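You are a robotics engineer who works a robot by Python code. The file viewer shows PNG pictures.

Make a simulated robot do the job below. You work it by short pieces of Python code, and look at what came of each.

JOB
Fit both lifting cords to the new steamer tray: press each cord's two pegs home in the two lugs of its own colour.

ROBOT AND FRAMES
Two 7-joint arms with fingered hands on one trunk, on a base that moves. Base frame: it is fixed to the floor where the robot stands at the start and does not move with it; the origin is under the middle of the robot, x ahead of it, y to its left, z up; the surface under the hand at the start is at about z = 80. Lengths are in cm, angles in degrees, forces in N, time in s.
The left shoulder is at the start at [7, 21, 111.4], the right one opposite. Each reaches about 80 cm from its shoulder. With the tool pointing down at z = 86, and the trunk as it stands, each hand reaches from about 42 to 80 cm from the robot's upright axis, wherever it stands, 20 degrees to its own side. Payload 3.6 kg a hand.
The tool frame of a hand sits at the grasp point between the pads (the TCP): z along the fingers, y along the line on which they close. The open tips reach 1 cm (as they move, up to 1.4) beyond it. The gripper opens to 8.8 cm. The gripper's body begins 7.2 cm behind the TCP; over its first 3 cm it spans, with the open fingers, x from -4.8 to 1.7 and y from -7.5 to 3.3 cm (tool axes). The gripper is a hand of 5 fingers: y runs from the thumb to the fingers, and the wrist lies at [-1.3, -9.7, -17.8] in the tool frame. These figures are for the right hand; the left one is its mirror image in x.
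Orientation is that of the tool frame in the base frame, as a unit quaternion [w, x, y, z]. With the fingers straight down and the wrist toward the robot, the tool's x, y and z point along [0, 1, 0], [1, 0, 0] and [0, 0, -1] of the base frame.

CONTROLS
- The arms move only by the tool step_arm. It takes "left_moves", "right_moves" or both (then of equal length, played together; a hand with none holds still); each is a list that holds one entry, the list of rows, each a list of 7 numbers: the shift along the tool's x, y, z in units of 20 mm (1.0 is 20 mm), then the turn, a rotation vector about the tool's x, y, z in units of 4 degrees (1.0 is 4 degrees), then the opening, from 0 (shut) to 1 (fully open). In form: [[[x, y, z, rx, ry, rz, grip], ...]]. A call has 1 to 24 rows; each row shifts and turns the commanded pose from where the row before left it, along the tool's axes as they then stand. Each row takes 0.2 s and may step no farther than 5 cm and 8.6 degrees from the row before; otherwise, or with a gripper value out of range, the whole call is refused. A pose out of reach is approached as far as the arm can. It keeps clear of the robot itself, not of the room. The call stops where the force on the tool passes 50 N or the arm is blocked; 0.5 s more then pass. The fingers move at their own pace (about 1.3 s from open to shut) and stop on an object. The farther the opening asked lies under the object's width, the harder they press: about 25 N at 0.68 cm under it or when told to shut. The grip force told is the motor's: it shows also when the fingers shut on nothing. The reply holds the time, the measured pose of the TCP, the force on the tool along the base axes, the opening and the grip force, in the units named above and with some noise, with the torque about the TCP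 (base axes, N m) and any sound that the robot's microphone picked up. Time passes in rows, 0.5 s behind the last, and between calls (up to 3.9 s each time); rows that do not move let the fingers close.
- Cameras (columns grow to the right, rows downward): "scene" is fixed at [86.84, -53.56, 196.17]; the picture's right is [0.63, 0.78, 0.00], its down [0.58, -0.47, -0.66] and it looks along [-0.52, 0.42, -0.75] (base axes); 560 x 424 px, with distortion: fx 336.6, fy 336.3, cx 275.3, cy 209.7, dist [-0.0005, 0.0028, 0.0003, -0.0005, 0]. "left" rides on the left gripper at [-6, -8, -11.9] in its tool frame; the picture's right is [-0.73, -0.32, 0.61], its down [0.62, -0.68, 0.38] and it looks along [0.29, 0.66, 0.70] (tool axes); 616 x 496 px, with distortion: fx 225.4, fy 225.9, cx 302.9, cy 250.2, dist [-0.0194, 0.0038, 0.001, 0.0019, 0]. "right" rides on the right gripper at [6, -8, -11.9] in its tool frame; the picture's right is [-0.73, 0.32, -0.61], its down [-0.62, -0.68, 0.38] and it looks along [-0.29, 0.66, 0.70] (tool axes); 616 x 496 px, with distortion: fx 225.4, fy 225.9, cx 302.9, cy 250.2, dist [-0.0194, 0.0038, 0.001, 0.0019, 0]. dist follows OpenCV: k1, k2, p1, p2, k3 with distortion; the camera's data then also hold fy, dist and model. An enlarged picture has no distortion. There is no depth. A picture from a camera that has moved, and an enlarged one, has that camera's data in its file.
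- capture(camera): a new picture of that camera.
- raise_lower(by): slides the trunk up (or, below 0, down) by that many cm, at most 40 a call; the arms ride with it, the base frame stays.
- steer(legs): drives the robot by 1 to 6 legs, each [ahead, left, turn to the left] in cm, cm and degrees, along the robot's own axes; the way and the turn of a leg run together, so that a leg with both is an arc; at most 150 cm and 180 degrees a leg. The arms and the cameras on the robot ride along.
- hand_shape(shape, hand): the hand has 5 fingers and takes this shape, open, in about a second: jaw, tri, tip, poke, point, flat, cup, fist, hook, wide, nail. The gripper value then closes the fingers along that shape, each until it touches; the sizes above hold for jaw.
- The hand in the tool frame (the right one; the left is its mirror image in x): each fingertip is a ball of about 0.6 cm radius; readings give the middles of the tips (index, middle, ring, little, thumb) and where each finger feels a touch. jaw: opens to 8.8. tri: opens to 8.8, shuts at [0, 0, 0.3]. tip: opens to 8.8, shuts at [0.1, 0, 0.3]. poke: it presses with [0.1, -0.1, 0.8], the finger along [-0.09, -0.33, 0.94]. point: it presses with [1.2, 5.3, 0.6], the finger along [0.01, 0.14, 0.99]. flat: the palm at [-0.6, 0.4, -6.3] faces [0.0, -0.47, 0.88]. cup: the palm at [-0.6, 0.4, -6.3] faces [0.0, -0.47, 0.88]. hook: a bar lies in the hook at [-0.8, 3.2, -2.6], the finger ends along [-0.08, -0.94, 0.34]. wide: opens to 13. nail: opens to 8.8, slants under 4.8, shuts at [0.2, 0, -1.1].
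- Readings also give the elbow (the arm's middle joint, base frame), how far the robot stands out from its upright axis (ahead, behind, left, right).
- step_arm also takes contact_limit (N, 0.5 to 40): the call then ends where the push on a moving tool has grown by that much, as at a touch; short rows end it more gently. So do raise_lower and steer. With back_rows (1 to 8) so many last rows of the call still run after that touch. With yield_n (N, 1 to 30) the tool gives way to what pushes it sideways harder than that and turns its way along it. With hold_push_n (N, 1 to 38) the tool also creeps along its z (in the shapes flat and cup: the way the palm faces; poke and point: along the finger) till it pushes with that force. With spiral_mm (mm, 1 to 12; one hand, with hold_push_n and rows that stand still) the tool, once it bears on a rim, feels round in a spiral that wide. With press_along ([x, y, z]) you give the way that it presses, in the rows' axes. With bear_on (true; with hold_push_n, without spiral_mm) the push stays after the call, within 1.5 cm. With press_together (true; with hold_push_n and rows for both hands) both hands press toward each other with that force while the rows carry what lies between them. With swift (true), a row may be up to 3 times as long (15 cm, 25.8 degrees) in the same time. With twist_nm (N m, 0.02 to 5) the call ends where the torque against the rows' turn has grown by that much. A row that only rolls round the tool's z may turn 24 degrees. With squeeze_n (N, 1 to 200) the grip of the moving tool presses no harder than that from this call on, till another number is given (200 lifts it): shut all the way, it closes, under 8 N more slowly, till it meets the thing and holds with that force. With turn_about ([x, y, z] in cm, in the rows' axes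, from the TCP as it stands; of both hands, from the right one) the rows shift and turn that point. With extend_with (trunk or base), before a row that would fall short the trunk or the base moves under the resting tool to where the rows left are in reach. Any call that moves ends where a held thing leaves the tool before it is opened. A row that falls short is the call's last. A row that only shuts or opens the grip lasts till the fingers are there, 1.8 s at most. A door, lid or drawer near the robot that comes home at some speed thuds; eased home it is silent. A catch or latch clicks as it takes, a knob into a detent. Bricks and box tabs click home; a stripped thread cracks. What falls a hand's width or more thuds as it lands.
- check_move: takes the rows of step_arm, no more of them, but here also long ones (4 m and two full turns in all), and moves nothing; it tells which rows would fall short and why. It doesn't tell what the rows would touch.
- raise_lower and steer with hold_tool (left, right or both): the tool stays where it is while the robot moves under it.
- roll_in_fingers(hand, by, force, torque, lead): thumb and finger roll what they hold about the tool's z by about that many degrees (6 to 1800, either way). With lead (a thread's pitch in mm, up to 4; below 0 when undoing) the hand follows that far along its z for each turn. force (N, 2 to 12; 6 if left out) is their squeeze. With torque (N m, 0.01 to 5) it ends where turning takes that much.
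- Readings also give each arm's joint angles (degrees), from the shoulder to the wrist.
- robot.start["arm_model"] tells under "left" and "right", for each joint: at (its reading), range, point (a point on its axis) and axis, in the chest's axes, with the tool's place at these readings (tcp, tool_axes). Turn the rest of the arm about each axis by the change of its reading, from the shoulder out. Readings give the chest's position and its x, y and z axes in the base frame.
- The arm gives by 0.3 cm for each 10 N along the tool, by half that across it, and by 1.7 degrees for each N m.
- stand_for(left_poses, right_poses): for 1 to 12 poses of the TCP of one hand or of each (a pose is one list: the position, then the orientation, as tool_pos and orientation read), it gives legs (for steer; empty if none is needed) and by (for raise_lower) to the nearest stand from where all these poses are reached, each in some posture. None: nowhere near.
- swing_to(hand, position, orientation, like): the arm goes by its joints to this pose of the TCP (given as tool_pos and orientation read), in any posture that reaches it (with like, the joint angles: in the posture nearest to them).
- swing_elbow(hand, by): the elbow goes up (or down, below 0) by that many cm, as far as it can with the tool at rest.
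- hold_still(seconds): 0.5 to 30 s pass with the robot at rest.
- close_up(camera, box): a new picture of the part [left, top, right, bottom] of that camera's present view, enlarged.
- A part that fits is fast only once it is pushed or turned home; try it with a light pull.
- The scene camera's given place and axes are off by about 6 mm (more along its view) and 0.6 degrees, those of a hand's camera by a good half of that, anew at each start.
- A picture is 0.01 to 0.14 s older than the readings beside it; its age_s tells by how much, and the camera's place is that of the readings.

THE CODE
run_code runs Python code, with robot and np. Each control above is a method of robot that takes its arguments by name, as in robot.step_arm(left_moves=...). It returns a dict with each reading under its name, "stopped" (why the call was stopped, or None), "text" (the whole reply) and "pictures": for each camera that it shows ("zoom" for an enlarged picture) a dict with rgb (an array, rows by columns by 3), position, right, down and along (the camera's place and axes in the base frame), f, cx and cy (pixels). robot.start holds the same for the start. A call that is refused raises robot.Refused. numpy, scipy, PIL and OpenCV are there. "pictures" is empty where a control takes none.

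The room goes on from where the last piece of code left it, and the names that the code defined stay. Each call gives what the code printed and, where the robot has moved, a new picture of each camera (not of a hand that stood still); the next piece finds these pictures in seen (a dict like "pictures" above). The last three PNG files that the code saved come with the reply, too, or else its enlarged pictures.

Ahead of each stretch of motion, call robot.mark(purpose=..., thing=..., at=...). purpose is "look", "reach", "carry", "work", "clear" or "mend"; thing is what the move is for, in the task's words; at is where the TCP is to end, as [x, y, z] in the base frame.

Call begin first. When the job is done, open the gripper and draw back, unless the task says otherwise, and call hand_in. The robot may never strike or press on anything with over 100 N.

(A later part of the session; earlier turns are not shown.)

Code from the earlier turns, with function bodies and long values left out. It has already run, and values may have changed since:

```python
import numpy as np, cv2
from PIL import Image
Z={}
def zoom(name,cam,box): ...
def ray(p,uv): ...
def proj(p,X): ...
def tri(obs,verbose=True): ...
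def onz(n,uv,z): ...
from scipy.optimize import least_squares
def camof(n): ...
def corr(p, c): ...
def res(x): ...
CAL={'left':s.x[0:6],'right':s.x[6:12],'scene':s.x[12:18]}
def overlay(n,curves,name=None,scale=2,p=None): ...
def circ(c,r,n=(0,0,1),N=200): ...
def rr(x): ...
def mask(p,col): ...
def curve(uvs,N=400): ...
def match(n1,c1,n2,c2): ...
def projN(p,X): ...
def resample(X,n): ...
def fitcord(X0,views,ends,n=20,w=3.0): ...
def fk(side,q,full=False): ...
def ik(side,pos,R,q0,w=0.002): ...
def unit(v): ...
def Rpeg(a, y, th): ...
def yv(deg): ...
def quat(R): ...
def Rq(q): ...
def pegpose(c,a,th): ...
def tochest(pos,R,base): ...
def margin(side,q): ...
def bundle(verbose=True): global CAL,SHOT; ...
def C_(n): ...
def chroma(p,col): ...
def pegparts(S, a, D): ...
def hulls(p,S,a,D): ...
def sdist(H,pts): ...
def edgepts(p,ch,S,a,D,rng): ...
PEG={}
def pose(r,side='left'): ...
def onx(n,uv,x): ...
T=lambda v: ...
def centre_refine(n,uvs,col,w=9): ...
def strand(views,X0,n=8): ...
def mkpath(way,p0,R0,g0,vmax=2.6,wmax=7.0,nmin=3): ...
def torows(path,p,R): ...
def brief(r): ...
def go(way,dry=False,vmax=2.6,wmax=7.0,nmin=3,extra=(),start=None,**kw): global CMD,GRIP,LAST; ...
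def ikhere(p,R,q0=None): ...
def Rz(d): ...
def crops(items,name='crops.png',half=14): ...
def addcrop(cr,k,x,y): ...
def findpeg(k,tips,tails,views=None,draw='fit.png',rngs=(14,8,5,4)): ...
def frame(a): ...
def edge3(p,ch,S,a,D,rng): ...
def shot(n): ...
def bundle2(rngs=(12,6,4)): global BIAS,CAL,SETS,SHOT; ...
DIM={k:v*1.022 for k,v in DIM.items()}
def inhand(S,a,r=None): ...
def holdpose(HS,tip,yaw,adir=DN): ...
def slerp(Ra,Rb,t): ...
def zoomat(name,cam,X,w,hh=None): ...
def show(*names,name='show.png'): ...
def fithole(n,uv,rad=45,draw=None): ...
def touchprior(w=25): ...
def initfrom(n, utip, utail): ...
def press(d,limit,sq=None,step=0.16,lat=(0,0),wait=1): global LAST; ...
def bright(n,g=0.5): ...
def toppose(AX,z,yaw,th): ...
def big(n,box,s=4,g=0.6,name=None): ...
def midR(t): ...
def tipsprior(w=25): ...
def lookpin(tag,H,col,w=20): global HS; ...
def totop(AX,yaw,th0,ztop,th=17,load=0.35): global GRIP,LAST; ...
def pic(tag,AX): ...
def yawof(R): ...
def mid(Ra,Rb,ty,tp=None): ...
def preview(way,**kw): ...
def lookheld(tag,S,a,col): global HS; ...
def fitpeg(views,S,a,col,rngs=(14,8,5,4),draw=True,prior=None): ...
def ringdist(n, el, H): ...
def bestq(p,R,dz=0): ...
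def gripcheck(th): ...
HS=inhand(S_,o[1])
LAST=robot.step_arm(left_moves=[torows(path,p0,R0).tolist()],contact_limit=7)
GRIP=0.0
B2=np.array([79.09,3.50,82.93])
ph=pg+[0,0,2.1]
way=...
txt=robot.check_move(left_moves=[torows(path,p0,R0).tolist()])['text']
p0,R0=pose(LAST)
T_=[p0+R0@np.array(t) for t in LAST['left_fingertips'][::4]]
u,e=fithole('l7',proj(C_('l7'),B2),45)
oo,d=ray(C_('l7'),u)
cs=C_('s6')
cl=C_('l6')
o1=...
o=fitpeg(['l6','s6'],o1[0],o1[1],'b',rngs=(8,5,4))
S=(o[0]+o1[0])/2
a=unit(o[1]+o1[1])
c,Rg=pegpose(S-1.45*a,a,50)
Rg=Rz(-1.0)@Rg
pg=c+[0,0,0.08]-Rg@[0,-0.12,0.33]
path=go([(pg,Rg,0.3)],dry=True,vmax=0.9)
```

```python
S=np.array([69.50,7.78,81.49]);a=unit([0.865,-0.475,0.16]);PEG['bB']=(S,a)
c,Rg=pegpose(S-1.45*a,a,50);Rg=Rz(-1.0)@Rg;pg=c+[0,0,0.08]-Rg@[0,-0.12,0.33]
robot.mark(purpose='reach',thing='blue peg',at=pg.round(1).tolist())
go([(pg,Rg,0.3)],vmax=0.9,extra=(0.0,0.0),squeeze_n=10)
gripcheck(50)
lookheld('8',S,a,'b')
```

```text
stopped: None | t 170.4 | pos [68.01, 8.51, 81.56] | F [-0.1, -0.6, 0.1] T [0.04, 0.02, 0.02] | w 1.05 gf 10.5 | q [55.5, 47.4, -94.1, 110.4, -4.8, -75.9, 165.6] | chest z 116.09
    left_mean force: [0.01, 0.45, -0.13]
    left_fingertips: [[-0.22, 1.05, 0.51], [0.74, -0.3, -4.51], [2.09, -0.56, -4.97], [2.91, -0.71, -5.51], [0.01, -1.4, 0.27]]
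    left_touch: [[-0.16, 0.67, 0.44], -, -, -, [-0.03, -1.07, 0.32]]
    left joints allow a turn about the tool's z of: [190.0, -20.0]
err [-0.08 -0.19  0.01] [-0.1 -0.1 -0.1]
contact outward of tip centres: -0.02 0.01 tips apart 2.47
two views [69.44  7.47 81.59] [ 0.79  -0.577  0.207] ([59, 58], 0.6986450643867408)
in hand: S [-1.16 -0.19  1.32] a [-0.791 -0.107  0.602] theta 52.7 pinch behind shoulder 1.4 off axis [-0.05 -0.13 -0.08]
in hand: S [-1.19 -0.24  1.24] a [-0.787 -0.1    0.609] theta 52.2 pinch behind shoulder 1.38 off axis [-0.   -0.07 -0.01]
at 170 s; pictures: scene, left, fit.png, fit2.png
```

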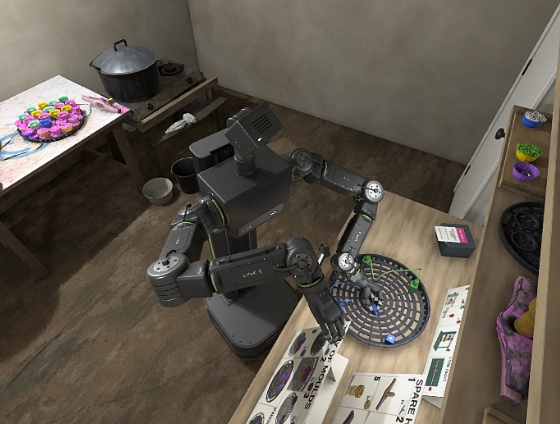

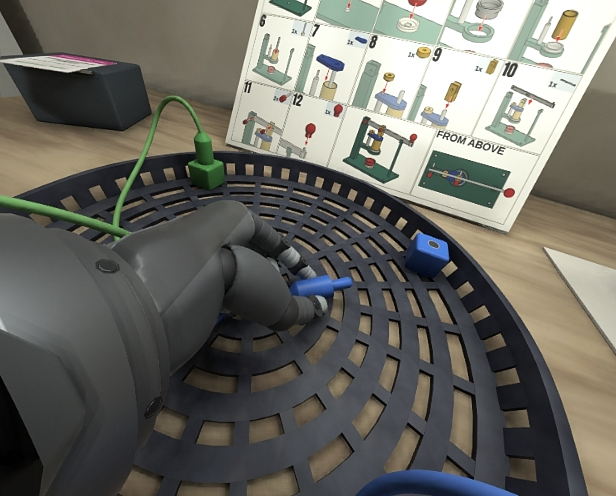

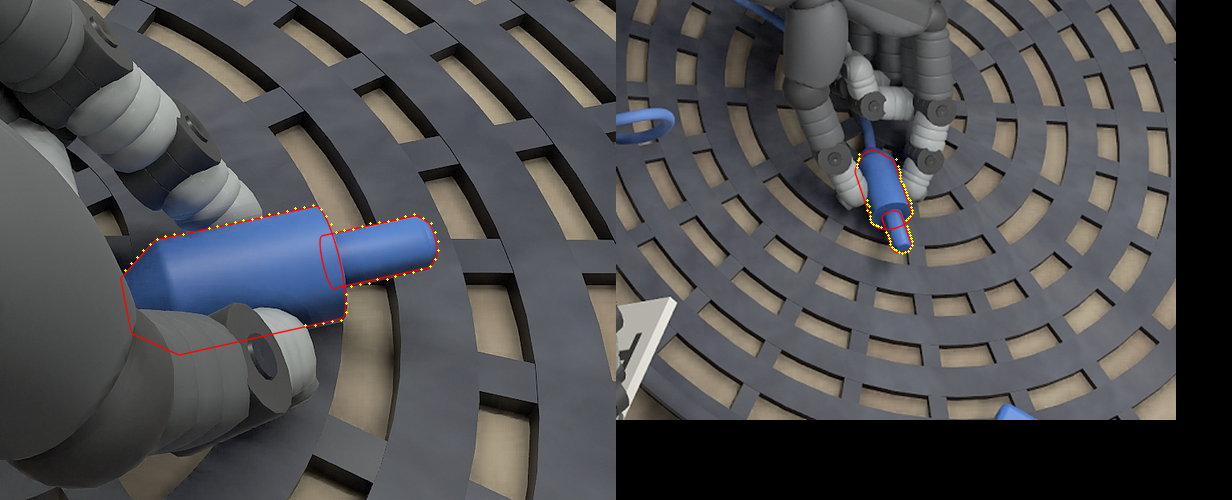

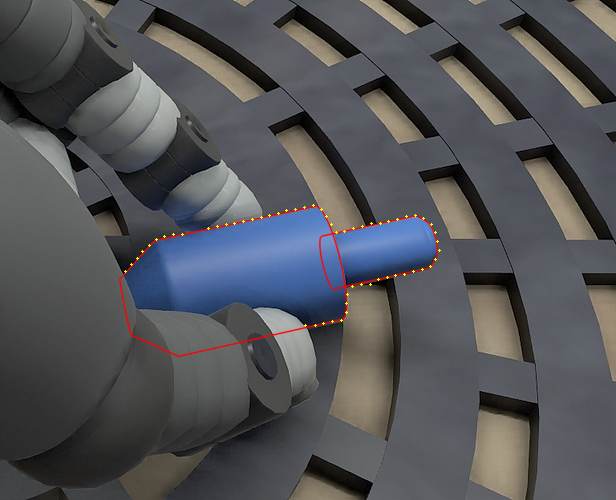

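```python
Z['lf']=seen['left'];cl=C_('lf')
for uv in [(228,146),(370,187),(510,231),(544,248)]: print(onz(cl,np.array(uv,float),80.0).round(1))
YAW=-55;H4=B2.copy()
p0,R0=pose(LAST)
ph,Rh=holdpose(HS,H4+[0,0,1.3],YAW)
d=(ph-p0)*[1,1,0]
way=[(p0+[0,0,1.6]+0.03*d,mid(R0,Rh,0.05,0.04),0.0),(p0+0.35*d+[0,0,5.2],mid(R0,Rh,0.40,0.38),0.0),(p0+0.85*d+[0,0,ph[2]-p0[2]+0.8],mid(R0,Rh,0.82,0.82),0.0),(ph,Rh,0.0)]
preview(way,wmax=7.7)
for p,R,g in mkpath(way,p0,R0,0,2.6,7.7)[::2]: print('pin tip',(p+R@(HS[0]+1.57*HS[1])).round(1),'dir',(R@HS[1]).round(2),'knuckle',(p+R@[4.8,3,-6]).round(1))
```

```text
[81.  36.1 80. ]
[90.1 14.6 80. ]
[97.  -3.5 80. ]
[96.5 -7.4 80. ]
24 rows
every row is in reach
left fingertips at the last pose, as now bent (base frame): [[79.7, 2.7, 87.2], [76.1, 2.2, 90.8], [76.2, 2.8, 92.1], [76.2, 3.0, 93.1], [78.3, 4.7, 87.2]]
[68.2  8.4 82.5] [ 58.  49. -94. 111.  -1. -73. 161.] 0.0 cam [59.9  4.3 95. ]
[69.3  7.9 84.8] [ 68.  51. -97. 111.  15. -64. 138.] 0.0 cam [61.9  3.7 97.8]
[70.7  7.2 86.1] [  78.   48. -100.  105.   32.  -59.  112.] 0.0 cam [63.8  2.4 99.2]
[72.2  6.5 86.9] [  84.   43. -104.   99.   41.  -59.   91.] 0.0 cam [64.8  0.4 99.2]
[73.9  5.7 87.6] [  88.   37. -108.   95.   42.  -59.   75.] 0.0 cam [64.8 -1.3 98.1]
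[75.7  4.8 88.1] [  91.   32. -113.   92.   38.  -57.   62.] 0.0 cam [64.3 -1.8 96.3]
[77.3  4.1 88.3] [  93.   29. -118.   91.   30.  -52.   52.] 0.0 cam [63.8 -0.9 94.1]
[78.5  3.5 87.8] [  90.   30. -121.   92.   12.  -47.   50.] 0.0 cam [63.4  1.4 90.7]
[78.9  3.3 87.5] [  89.   31. -121.   91.    2.  -45.   50.] 0.0 cam [63.5  2.5 89.2]
pin tip [70.7  6.3 82.8] dir [ 0.77 -0.62  0.16] knuckle [63.4 15.1 83.1]
pin tip [71.   5.6 84.1] dir [ 0.66 -0.75  0.02] knuckle [65.4 15.4 86. ]
pin tip [71.4  4.9 84.6] dir [ 0.51 -0.85 -0.13] knuckle [67.8 15.2 88.2]
pin tip [71.7  4.3 84.9] dir [ 0.34 -0.9  -0.29] knuckle [70.4 14.5 90.1]
pin tip [72.2  3.9 85. ] dir [ 0.18 -0.88 -0.43] knuckle [72.7 13.3 91.6]
pin tip [72.8  3.7 85.1] dir [ 0.04 -0.82 -0.57] knuckle [74.7 11.7 93.1]
pin tip [73.6  3.5 85.1] dir [-0.07 -0.71 -0.7 ] knuckle [76.5  9.7 94.3]
pin tip [74.6  3.5 85.2] dir [-0.15 -0.57 -0.81] knuckle [78.   7.5 95.3]
pin tip [75.7  3.5 85.2] dir [-0.19 -0.4  -0.9 ] knuckle [79.1  5.2 96. ]
pin tip [76.8  3.5 85.1] dir [-0.19 -0.25 -0.95] knuckle [79.6  3.3 96.2]
pin tip [77.9  3.5 84.8] dir [-0.12 -0.11 -0.99] knuckle [79.5  1.7 96. ]
pin tip [78.9  3.5 84.3] dir [-0.02 -0.02 -1.  ] knuckle [78.9  0.6 95.4]
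at 170 s; pictures: scene
```

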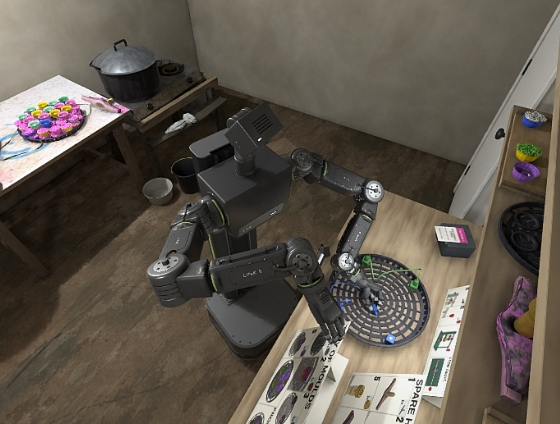

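```python
robot.mark(purpose='carry',thing='blue peg',at=(ph-[0,0,2.1]).round(1).tolist())
go(way,wmax=7.7,squeeze_n=10)
gripcheck(52)
p0,R0=pose(LAST)
Sp,ap=p0+R0@HS[0],R0@HS[1]
lookheld('9',Sp,ap,'b')
tip,ad=lookpin('10',H4,'b')
```

```text
stopped: None | t 175.8 | pos [79.07, 3.44, 87.5] | F [0.0, -0.3, -0.1] T [-0.03, -0.03, 0.01] | w 0.99 gf 10.3 | q [86.3, 32.7, -117.0, 92.5, 3.0, -45.6, 45.9] | chest z 115.92
    left_fingertips: [[-0.22, 1.05, 0.51], [0.71, -0.2, -4.96], [2.12, -0.38, -5.51], [3.05, -0.48, -5.94], [0.01, -1.4, 0.27]]
    left_touch: [[-0.19, 0.62, 0.4], -, -, -, [0.06, -1.03, 0.31]]
    left joints allow a turn about the tool's z of: [40.0, -120.0]
err [ 0.15  0.14 -0.02] [ 0.4 -0.   0.2]
contact outward of tip centres: -0.07 0.06 tips apart 2.47
two views [79.17  3.72 85.9 ] [ 0.022  0.005 -1.   ] ([59, 18], 0.7535032182718441)
in hand: S [-1.1  -0.32  1.15] a [-0.777 -0.086  0.623] theta 51.3 pinch behind shoulder 1.26 off axis [0.01 0.04 0.02]
in hand: S [-1.07 -0.27  1.24] a [-0.793 -0.114  0.599] theta 52.9 pinch behind shoulder 1.29 off axis [-0.05 -0.05 -0.08]
in hand: S [-1.08 -0.31  1.19] a [-0.782 -0.104  0.615] theta 51.8 pinch behind shoulder 1.27 off axis [-0.01  0.01 -0.02]
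tip [79.21  3.76 84.33] dir [ 0.004  0.014 -1.   ] ([61], 0.5042233514437612) tip-hole [0.12 0.26 1.4 ]
l10 hole [434.6 229.7] [24.7 66.3] 72
hole ray misses H by [-0.    0.06 -0.  ]
at 182 s; pictures: scene, left, fit2.png, fit.png, ov_s10.png
```

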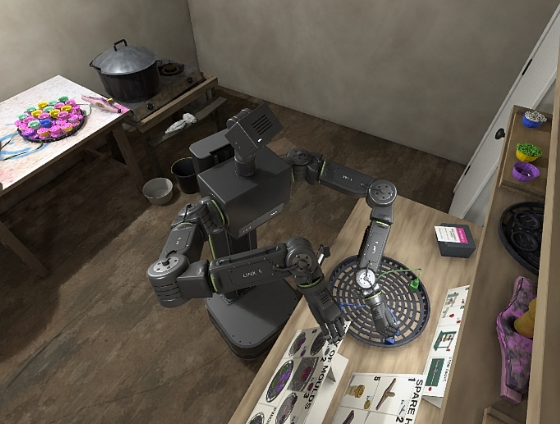

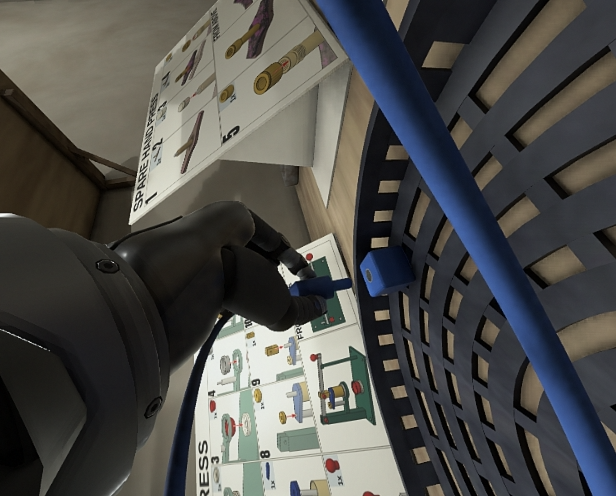

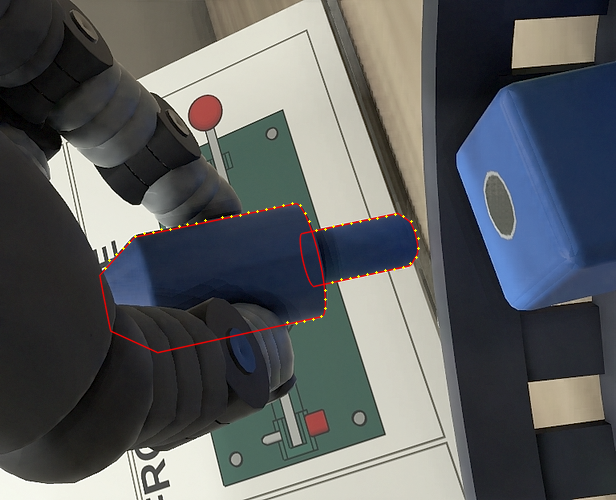

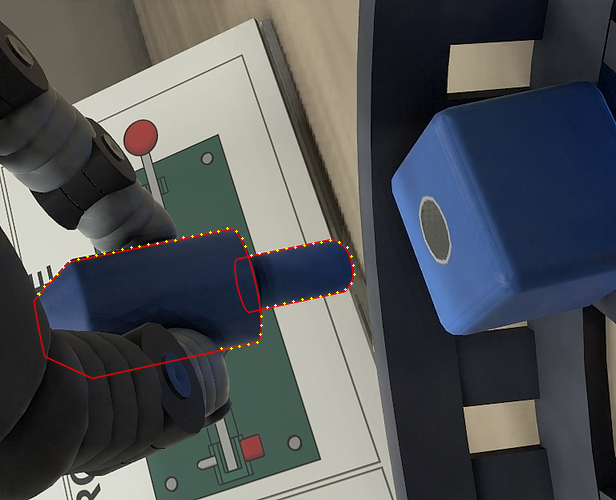

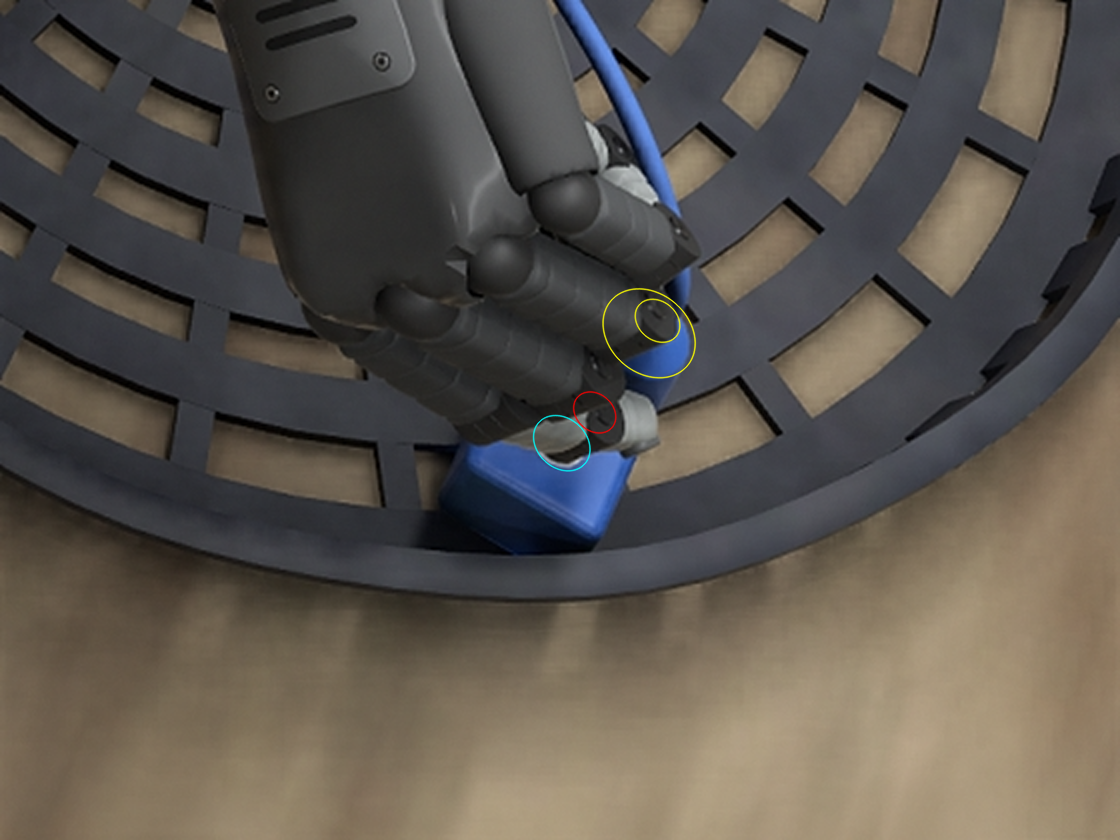

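```python
p0,R0=pose(LAST)
corr_=np.array([-0.11,-0.21,0])
robot.mark(purpose='carry',thing='blue peg',at=(p0+corr_-[0,0,2.2]).round(1).tolist())
zs=[0.25,0.55,0.85,1.1,1.3,1.5,1.7,1.9,2.1,2.3,2.5]
path=[(p0+corr_*min(1,z/0.55)-[0,0,z],R0,0.0) for z in zs]
LAST=robot.step_arm(left_moves=[torows(path,p0,R0).tolist()],contact_limit=7,squeeze_n=11);brief(LAST)
gripcheck(52)
tip,ad=lookpin('11',H4,'b')
```

```text
stopped: stopped in row 10 (left hand): the force on the tool changed by as much as was asked; the commanded pose now lies on the row's line, as far along as the tool got | t 185.7 | pos [78.73, 3.14, 85.83] | F [0.3, -0.4, 0.0] T [-0.02, -0.02, 0.03] | w 0.85 gf 11.6 | q [83.4, 31.9, -116.2, 90.9, 0.5, -45.8, 46.8] | chest z 115.91
    left_fingertips: [[-0.9, 0.84, 0.4], [0.71, -0.2, -4.96], [2.12, -0.38, -5.51], [3.05, -0.48, -5.94], [0.6, -1.07, 0.17]]
    left_touch: [[-0.72, 0.6, 0.41], -, -, -, [0.42, -0.73, 0.08]]
    left joints allow a turn about the tool's z of: [40.0, -120.0]
    stopped in row 10 (left hand): the force on the tool changed by as much as was asked; the commanded pose now lies on the row's line, as far along as the tool got
contact outward of tip centres: 0.12 -0.18 tips apart 2.44
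in hand: S [-1.01 -0.88  0.46] a [-0.719 -0.678  0.153] theta 78.0 pinch behind shoulder 1.16 off axis [ 0.02 -0.02  0.01]
tip [77.12  4.13 83.54] dir [-0.612  0.317 -0.725] ([21], 0.259983596316963) tip-hole [-1.97  0.63  0.61]
l11 hole [440.2 243.3] [17.8 66.9] 71
hole ray misses H by [-0.01  0.28  0.02]
at 186 s; pictures: scene, left, fit.png, ov_s11.png
```

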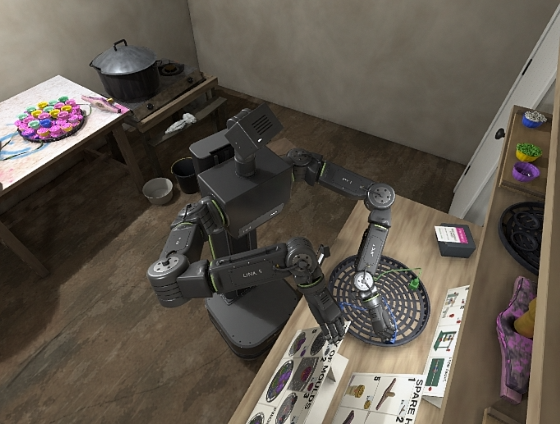

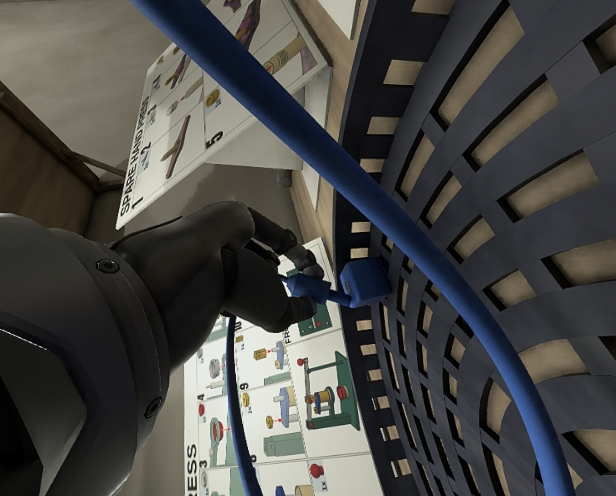

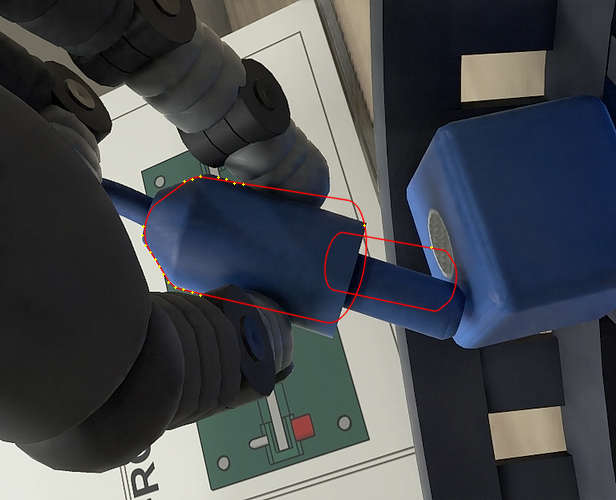

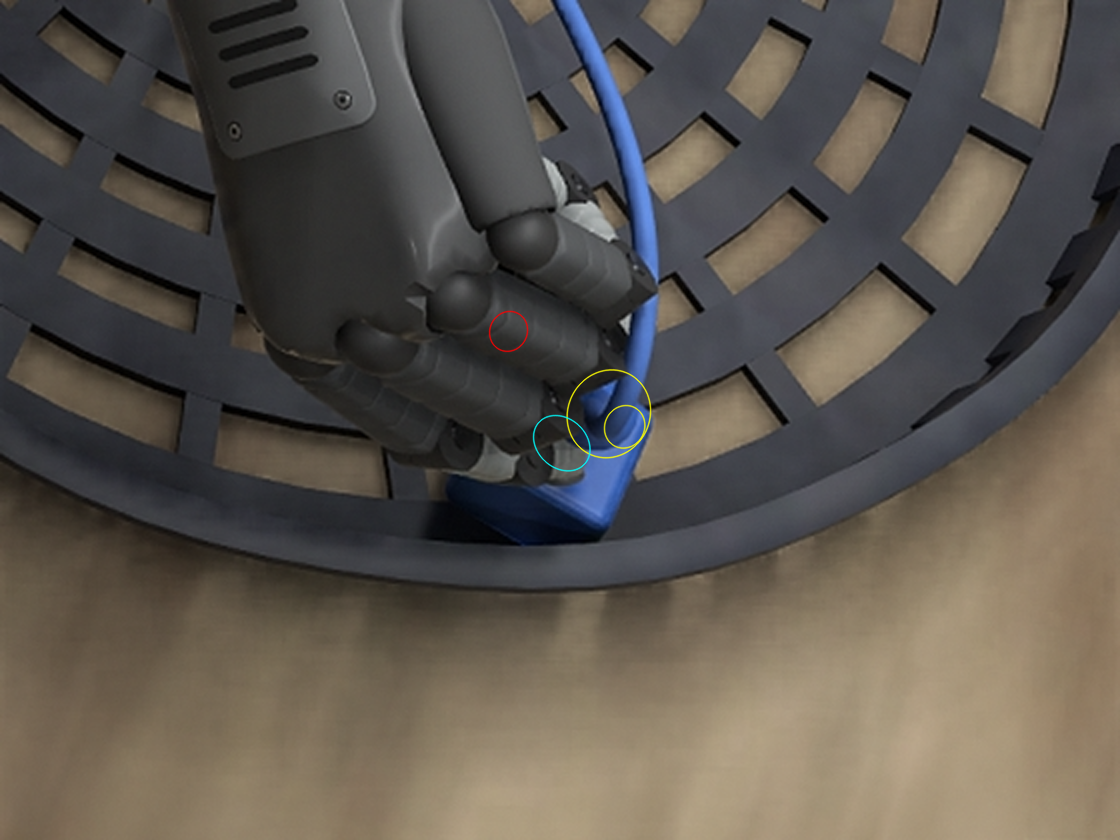

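```python
p0,R0=pose(LAST)
robot.mark(purpose='mend',thing='blue peg',at=(p0+[0,0,0.9]).round(1).tolist())
path=[(p0+[0,0,z],R0,0.0) for z in (0.3,0.65,0.9,0.9,0.9)]
LAST=robot.step_arm(left_moves=[torows(path,p0,R0).tolist()],squeeze_n=6);brief(LAST)
gripcheck(52)
pic('12',H4)
```

```text
stopped: None | t 186.9 | pos [78.83, 3.22, 86.86] | F [0.5, 0.8, -0.8] T [0.01, 0.04, -0.01] | w 0.49 gf 6.5 | q [84.6, 32.6, -116.0, 92.1, 1.9, -46.0, 45.7] | chest z 115.92
    left_mean force: [-0.02, -0.24, -0.49]
    left_fingertips: [[0.01, 1.0, 0.46], [0.71, -0.2, -4.96], [2.12, -0.38, -5.51], [3.05, -0.48, -5.94], [0.27, -1.39, 0.33]]
    left_touch: [[0.05, 0.57, 0.4], -, -, -, [0.13, -1.02, 0.25]]
    left joints allow a turn about the tool's z of: [40.0, -120.0]
contact outward of tip centres: -0.02 -0.15 tips apart 2.41
at 187 s; pictures: scene, left, show.png
```

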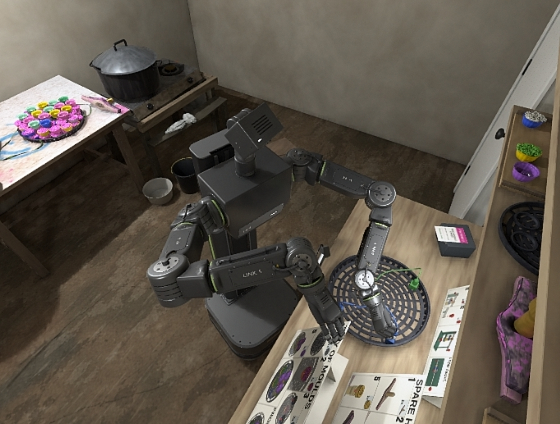

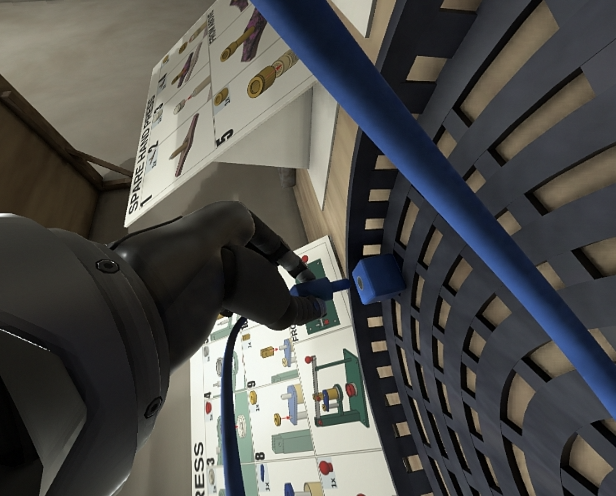

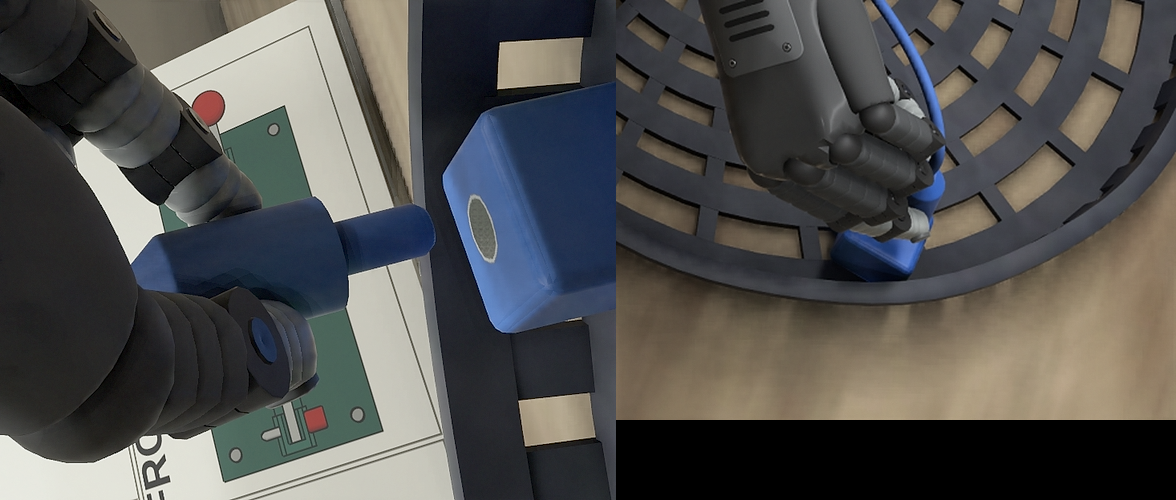

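```python
r=robot.capture(camera='left');print({k:r[k] for k in r if k.startswith('left_') and k in('left_tool_pos','left_fingertips','left_touch','left_finger_force','left_gripper_width')})
Z['r12']=robot.close_up(camera='right',box=[62,185,122,233])['pictures']['zoom']
p0,R0=pose(LAST)
tp_=tipsprior(20)
o=fitpeg(['l12','s12'],p0+R0@np.array([-1.05,-0.3,1.1]),R0@unit([-0.8,-0.1,0.58]),'b',rngs=(18,12,8,5,4));print('two',o[0].round(2),o[1].round(3),(o[0]+1.57*o[1]).round(2),o[3:]);inhand(*o[:2])
o2=fitpeg(['l12'],*o[:2],'b',rngs=(10,5,4),prior=lambda S,a:np.tile(tp_(S,a),3),draw='fit2.png');print('left+pinch',o2[0].round(2),o2[1].round(3),(o2[0]+1.57*o2[1]).round(2),o2[3:]);inhand(*o2[:2])
us=[]
for n in ('l12','r12'):
    try:
        u,e=fithole(n,proj(C_(n),H4+[-0.05,0.2,0]),45);us.append((C_(n),u));print(n,onz(C_(n),u,82.93).round(2))
    except Exception as ex: print(n,ex)
if len(us)>1: print(tri(us))
overlay('r12',[(circ(o2[0],0.83,o2[1]),(255,255,0)),(circ(o2[0]+1.57*o2[1],0.39,o2[1]),(255,0,0)),(circ(H4,0.53),(0,255,255))])
```

```text
{}
two [79.31  3.54 85.2 ] [ 0.12  -0.027 -0.992] [79.49  3.5  83.64] ([51, 20], 0.6330950432929047)
in hand: S [-0.96 -0.15  1.46] a [-0.74  -0.004  0.673] theta 47.7 pinch behind shoulder 1.53 off axis [-0.03 -0.05 -0.04]
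left+pinch [79.2   3.53 85.17] [ 0.012 -0.03  -0.999] [79.22  3.49 83.6 ] ([60], 0.40527280208484795)
in hand: S [-1.04 -0.21  1.41] a [-0.796 -0.063  0.602] theta 52.9 pinch behind shoulder 1.55 off axis [-0.05 -0.09 -0.08]
l12 hole [481.9 228.2] [21.8 66.7] 72
l12 [78.82  3.66 82.93]
r12 OpenCV(4.12.0) /io/opencv/modules/imgproc/src/shapedescr.cpp:356: error: (-215:Assertion failed) n >= 0 && (depth == CV_32F || depth == CV_32S) in function 'fitEllipseNoDirect'
at 187 s; pictures: fit.png, fit2.png, ov_r12.png
```

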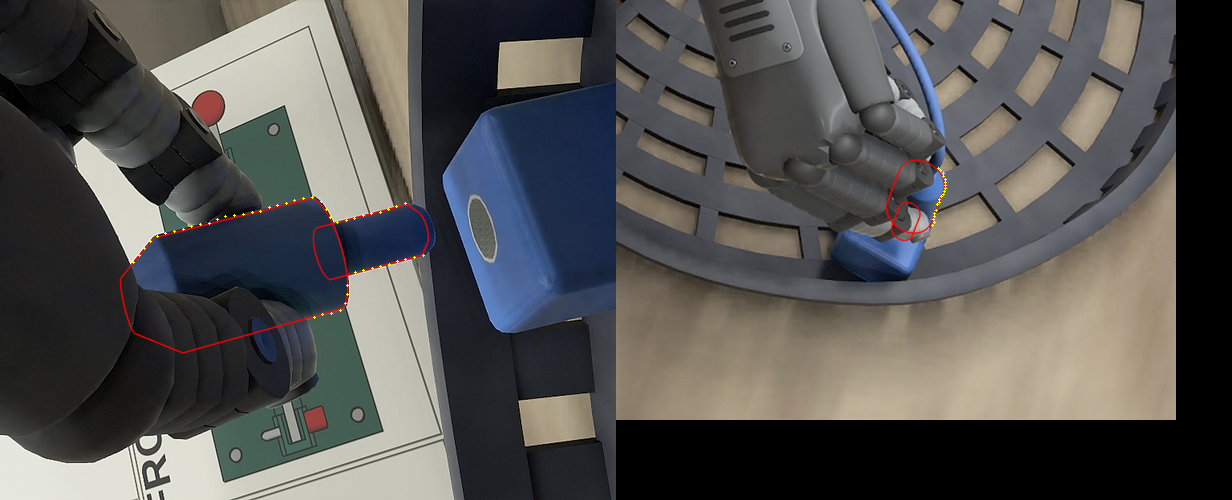

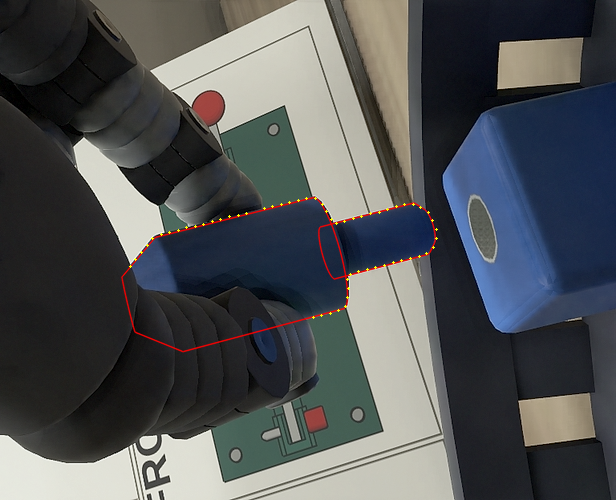

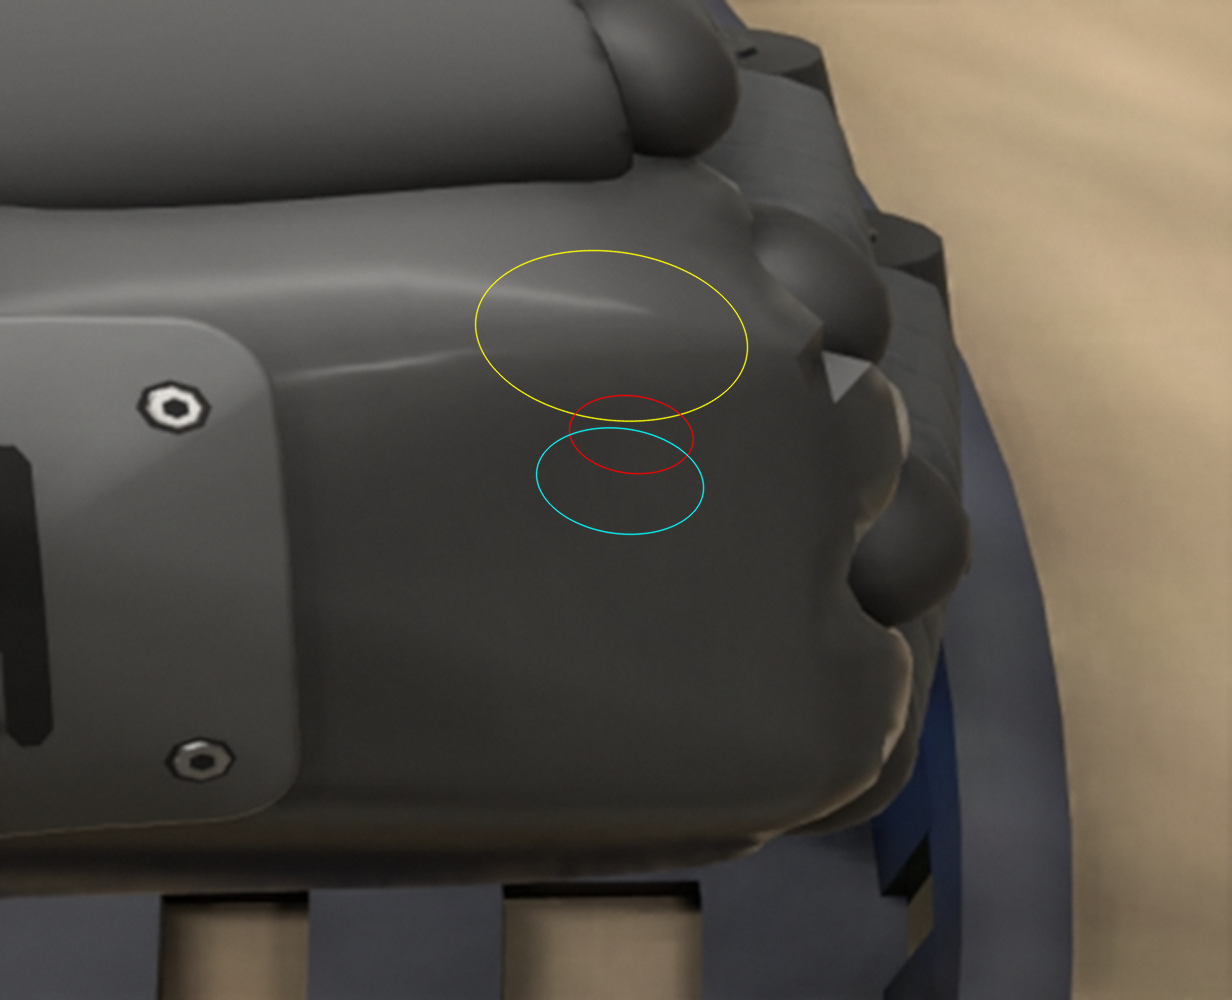

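```python
def avgzoom(name,cam,box,k=5):
    ps=[robot.close_up(camera=cam,box=box)['pictures']['zoom'] for _ in range(k)]
    p=dict(ps[0]);p['rgb']=np.mean([q['rgb'].astype(float) for q in ps],0).round().astype(np.uint8)
    for key in ('position','right','down','along'):
        v=np.mean([np.array(q[key],float) for q in ps],0);p[key]=v if key=='position' else unit(v)
    print(name,'pos sd',np.std([q['position'] for q in ps],0).round(3),'axis sd deg',np.degrees(np.std([q['along'] for q in ps],0)).round(2))
    Z[name]=p;return p
avgzoom('l13','left',[280,245,380,325],6)
u,v=proj(corr(seen['scene'],CAL['scene']),H4+[0,0,2]);print(u,v)
avgzoom('s13','scene',[int(u-22),int(v-17),int(u+22),int(v+17)],6)
Image.fromarray(cv2.resize(bright('l13',0.5),None,fx=2,fy=2,interpolation=cv2.INTER_CUBIC)).save('a.png')
Image.fromarray(cv2.resize(bright('s13',0.7)[110:330,170:400],None,fx=4,fy=4,interpolation=cv2.INTER_CUBIC)).save('b.png')
Image.fromarray(cv2.resize(bright('s5',0.7)[110:330,170:400],None,fx=4,fy=4,interpolation=cv2.INTER_CUBIC)).save('c.png')
print([(k,Z['s5'][k],Z['s13'][k]) for k in ('f','cx','cy')])
```

```text
l13 pos sd [0. 0. 0.] axis sd deg [0. 0. 0.]
392.67158349831806 336.0728576718949
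s13 pos sd [0. 0. 0.] axis sd deg [0. 0. 0.]
[('f', 4160.0, 4160.0), ('cx', -1150.6, -1163.2), ('cy', -1376.8, -1352.5)]
at 187 s; pictures: a.png, b.png, c.png
```

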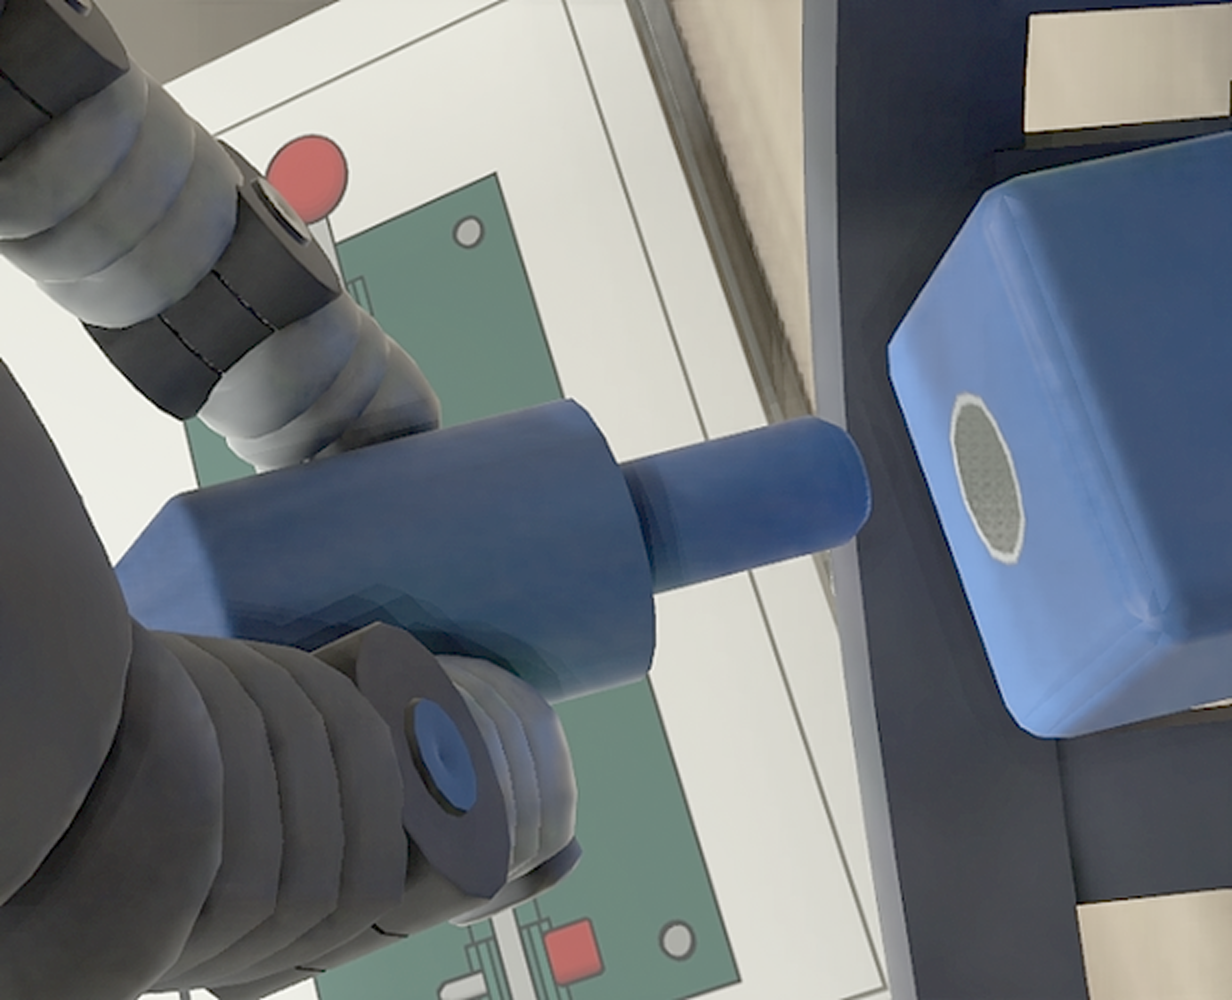

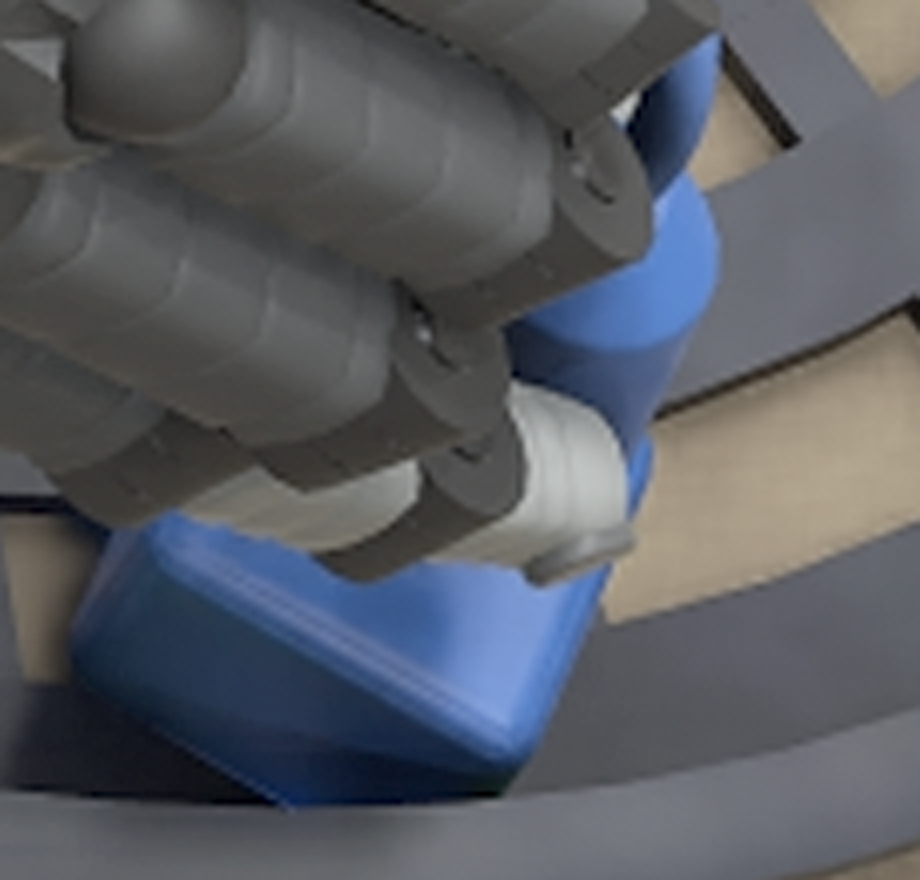

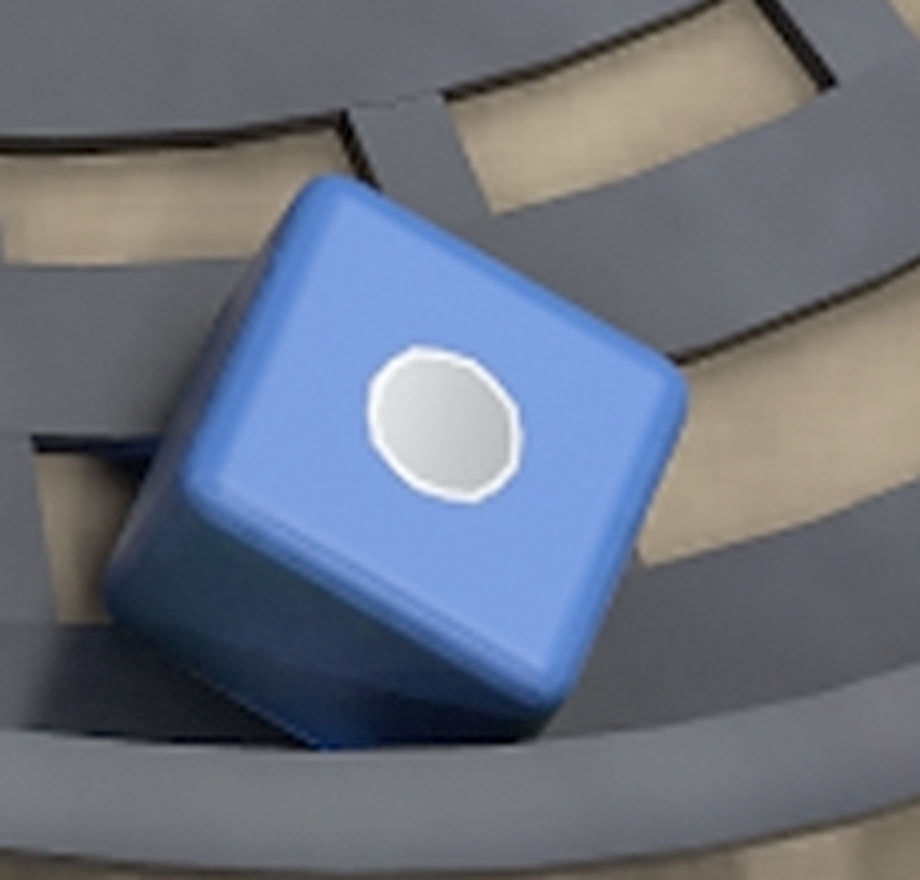

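```python
A=Z['s5']['rgb'].astype(np.float32);B=Z['s13']['rgb'].astype(np.float32)
x0,y0,x1,y1=185,250,330,305
m=cv2.matchTemplate(cv2.resize(B,None,fx=4,fy=4,interpolation=cv2.INTER_CUBIC),cv2.resize(A[y0:y1,x0:x1],None,fx=4,fy=4,interpolation=cv2.INTER_CUBIC),cv2.TM_CCOEFF_NORMED)
_,sc,_,loc=cv2.minMaxLoc(m);sh=np.array(loc)/4-[x0,y0];print(sc,sh)
us=np.array([280.9,215.8])+sh;cs=C_('s13');cl=C_('l13')
ul,e=fithole('l13',np.array([987,478])/2,55)
print('scene on z',onz(cs,us,82.93).round(2),'left on z',onz(cl,ul,82.93).round(2),'tri',tri([(cs,us),(cl,ul)]))
H5=tri([(cs,us),(cl,ul)])[0]
sc_=lambda P:(np.array(P,float)+0.5)/4-0.5+[170,110];lc_=lambda P:(np.array(P,float)+0.5)/2-0.5
crS=sc_([(700,195),(715,230),(719,265),(709,297),(690,323),(660,341),(620,348),(570,343),(530,328)])
sideS=sc_([(700,318),(680,362),(660,405)])
shL=lc_([(590,415),(607,441),(620,466),(636,510),(648,555),(654,595),(655,630)])
crL=lc_([(196,520),(206,543),(220,582),(229,625)])
silL=lc_([(200,490),(260,472),(450,426),(550,401),(565,697),(640,680),(640,460),(720,438),(800,418),(670,591),(760,568),(835,548),(150,527),(125,555),(860,462),(870,495)])
def circd(c,X,r,a,pts):
    P=np.array([proj(c,x) for x in circ(X,r,a)]);P=np.vstack([P,P[:1]]);out=[]
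    for q in pts:
        d=P[1:]-P[:-1];t=np.clip(((q-P[:-1])*d).sum(1)/np.maximum((d*d).sum(1),1e-9),0,1);out.append(np.linalg.norm(P[:-1]+t[:,None]*d-q,axis=1).min())
    return np.array(out)
def fitrims(S,a,ws=1.0,wl=1.0,wp=0):
    u=unit(np.cross(a,[0.3,1,0.2]));v=np.cross(a,u);un=lambda x:(S+x[:3],unit(a+x[3]*u+x[4]*v))
    def r(x):
        S2,a2=un(x);K=S2-DIM['lc']*a2
        return np.r_[ws*circd(cs,K,0.828,a2,crS),ws*sdist(hulls(cs,S2,a2,DIM),sideS),wl*circd(cl,S2,0.828,a2,shL),0.5*wl*circd(cl,K,0.828,a2,crL),wl*sdist(hulls(cl,S2,a2,DIM),silL),wp*tp_(S2,a2)]
    s=least_squares(lambda x:r(x-1),np.ones(5),loss='soft_l1',diff_step=1e-3);S2,a2=un(s.x-1)
    print('S',S2.round(2),'a',a2.round(3),'tip-hole',(S2+1.57*a2-H5).round(2),'rms',np.sqrt(np.mean(s.fun**2)).round(2));return S2,a2
for k in [(1,1,0),(0,1,0),(0,1,2),(2,1,0),(1,1,1)]:
    print(k,end=' ');o=fitrims(o2[0],o2[1],*k)
o=fitrims(o2[0],o2[1],1,1,0)
overlay('l13',[(circ(o[0],0.828,o[1]),(255,255,0)),(circ(o[0]-2.4*o[1],0.828,o[1]),(255,255,0)),(circ(o[0]+1.5*o[1],0.39,o[1]),(255,0,0)),(circ(H5,0.53),(0,255,255))])
overlay('s13',[(circ(o[0],0.828,o[1]),(255,255,0)),(circ(o[0]-2.4*o[1],0.828,o[1]),(255,255,0)),(circ(o[0]+1.5*o[1],0.39,o[1]),(255,0,0)),(circ(H5,0.53),(0,255,255))])
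```

```text
0.9459672570228577 [-8.   14.75]
l13 hole [493.1 238.8] [27.  83.4] 72
scene on z [79.04  3.76 82.93] left on z [78.82  3.67 82.93] tri (array([79.02890014,  3.72831279, 82.88117862]), [0.05, 0.05])
(1, 1, 0) S [79.21  3.54 85.17] a [ 0.073 -0.022 -0.997] tip-hole [ 0.3  -0.22  0.72] rms 1.17
(0, 1, 0) S [79.19  3.54 85.16] a [ 0.065 -0.019 -0.998] tip-hole [ 0.27 -0.22  0.71] rms 0.63
(0, 1, 2) S [79.13  3.53 85.18] a [ 0.071 -0.021 -0.997] tip-hole [ 0.21 -0.23  0.73] rms 0.83
(2, 1, 0) S [79.26  3.54 85.17] a [ 0.093 -0.027 -0.995] tip-hole [ 0.37 -0.23  0.73] rms 1.71
(1, 1, 1) S [79.21  3.54 85.17] a [ 0.072 -0.022 -0.997] tip-hole [ 0.29 -0.22  0.72] rms 1.22
S [79.21  3.54 85.17] a [ 0.073 -0.022 -0.997] tip-hole [ 0.3  -0.22  0.72] rms 1.17
at 187 s; pictures: ov_l13.png, ov_s13.png
```

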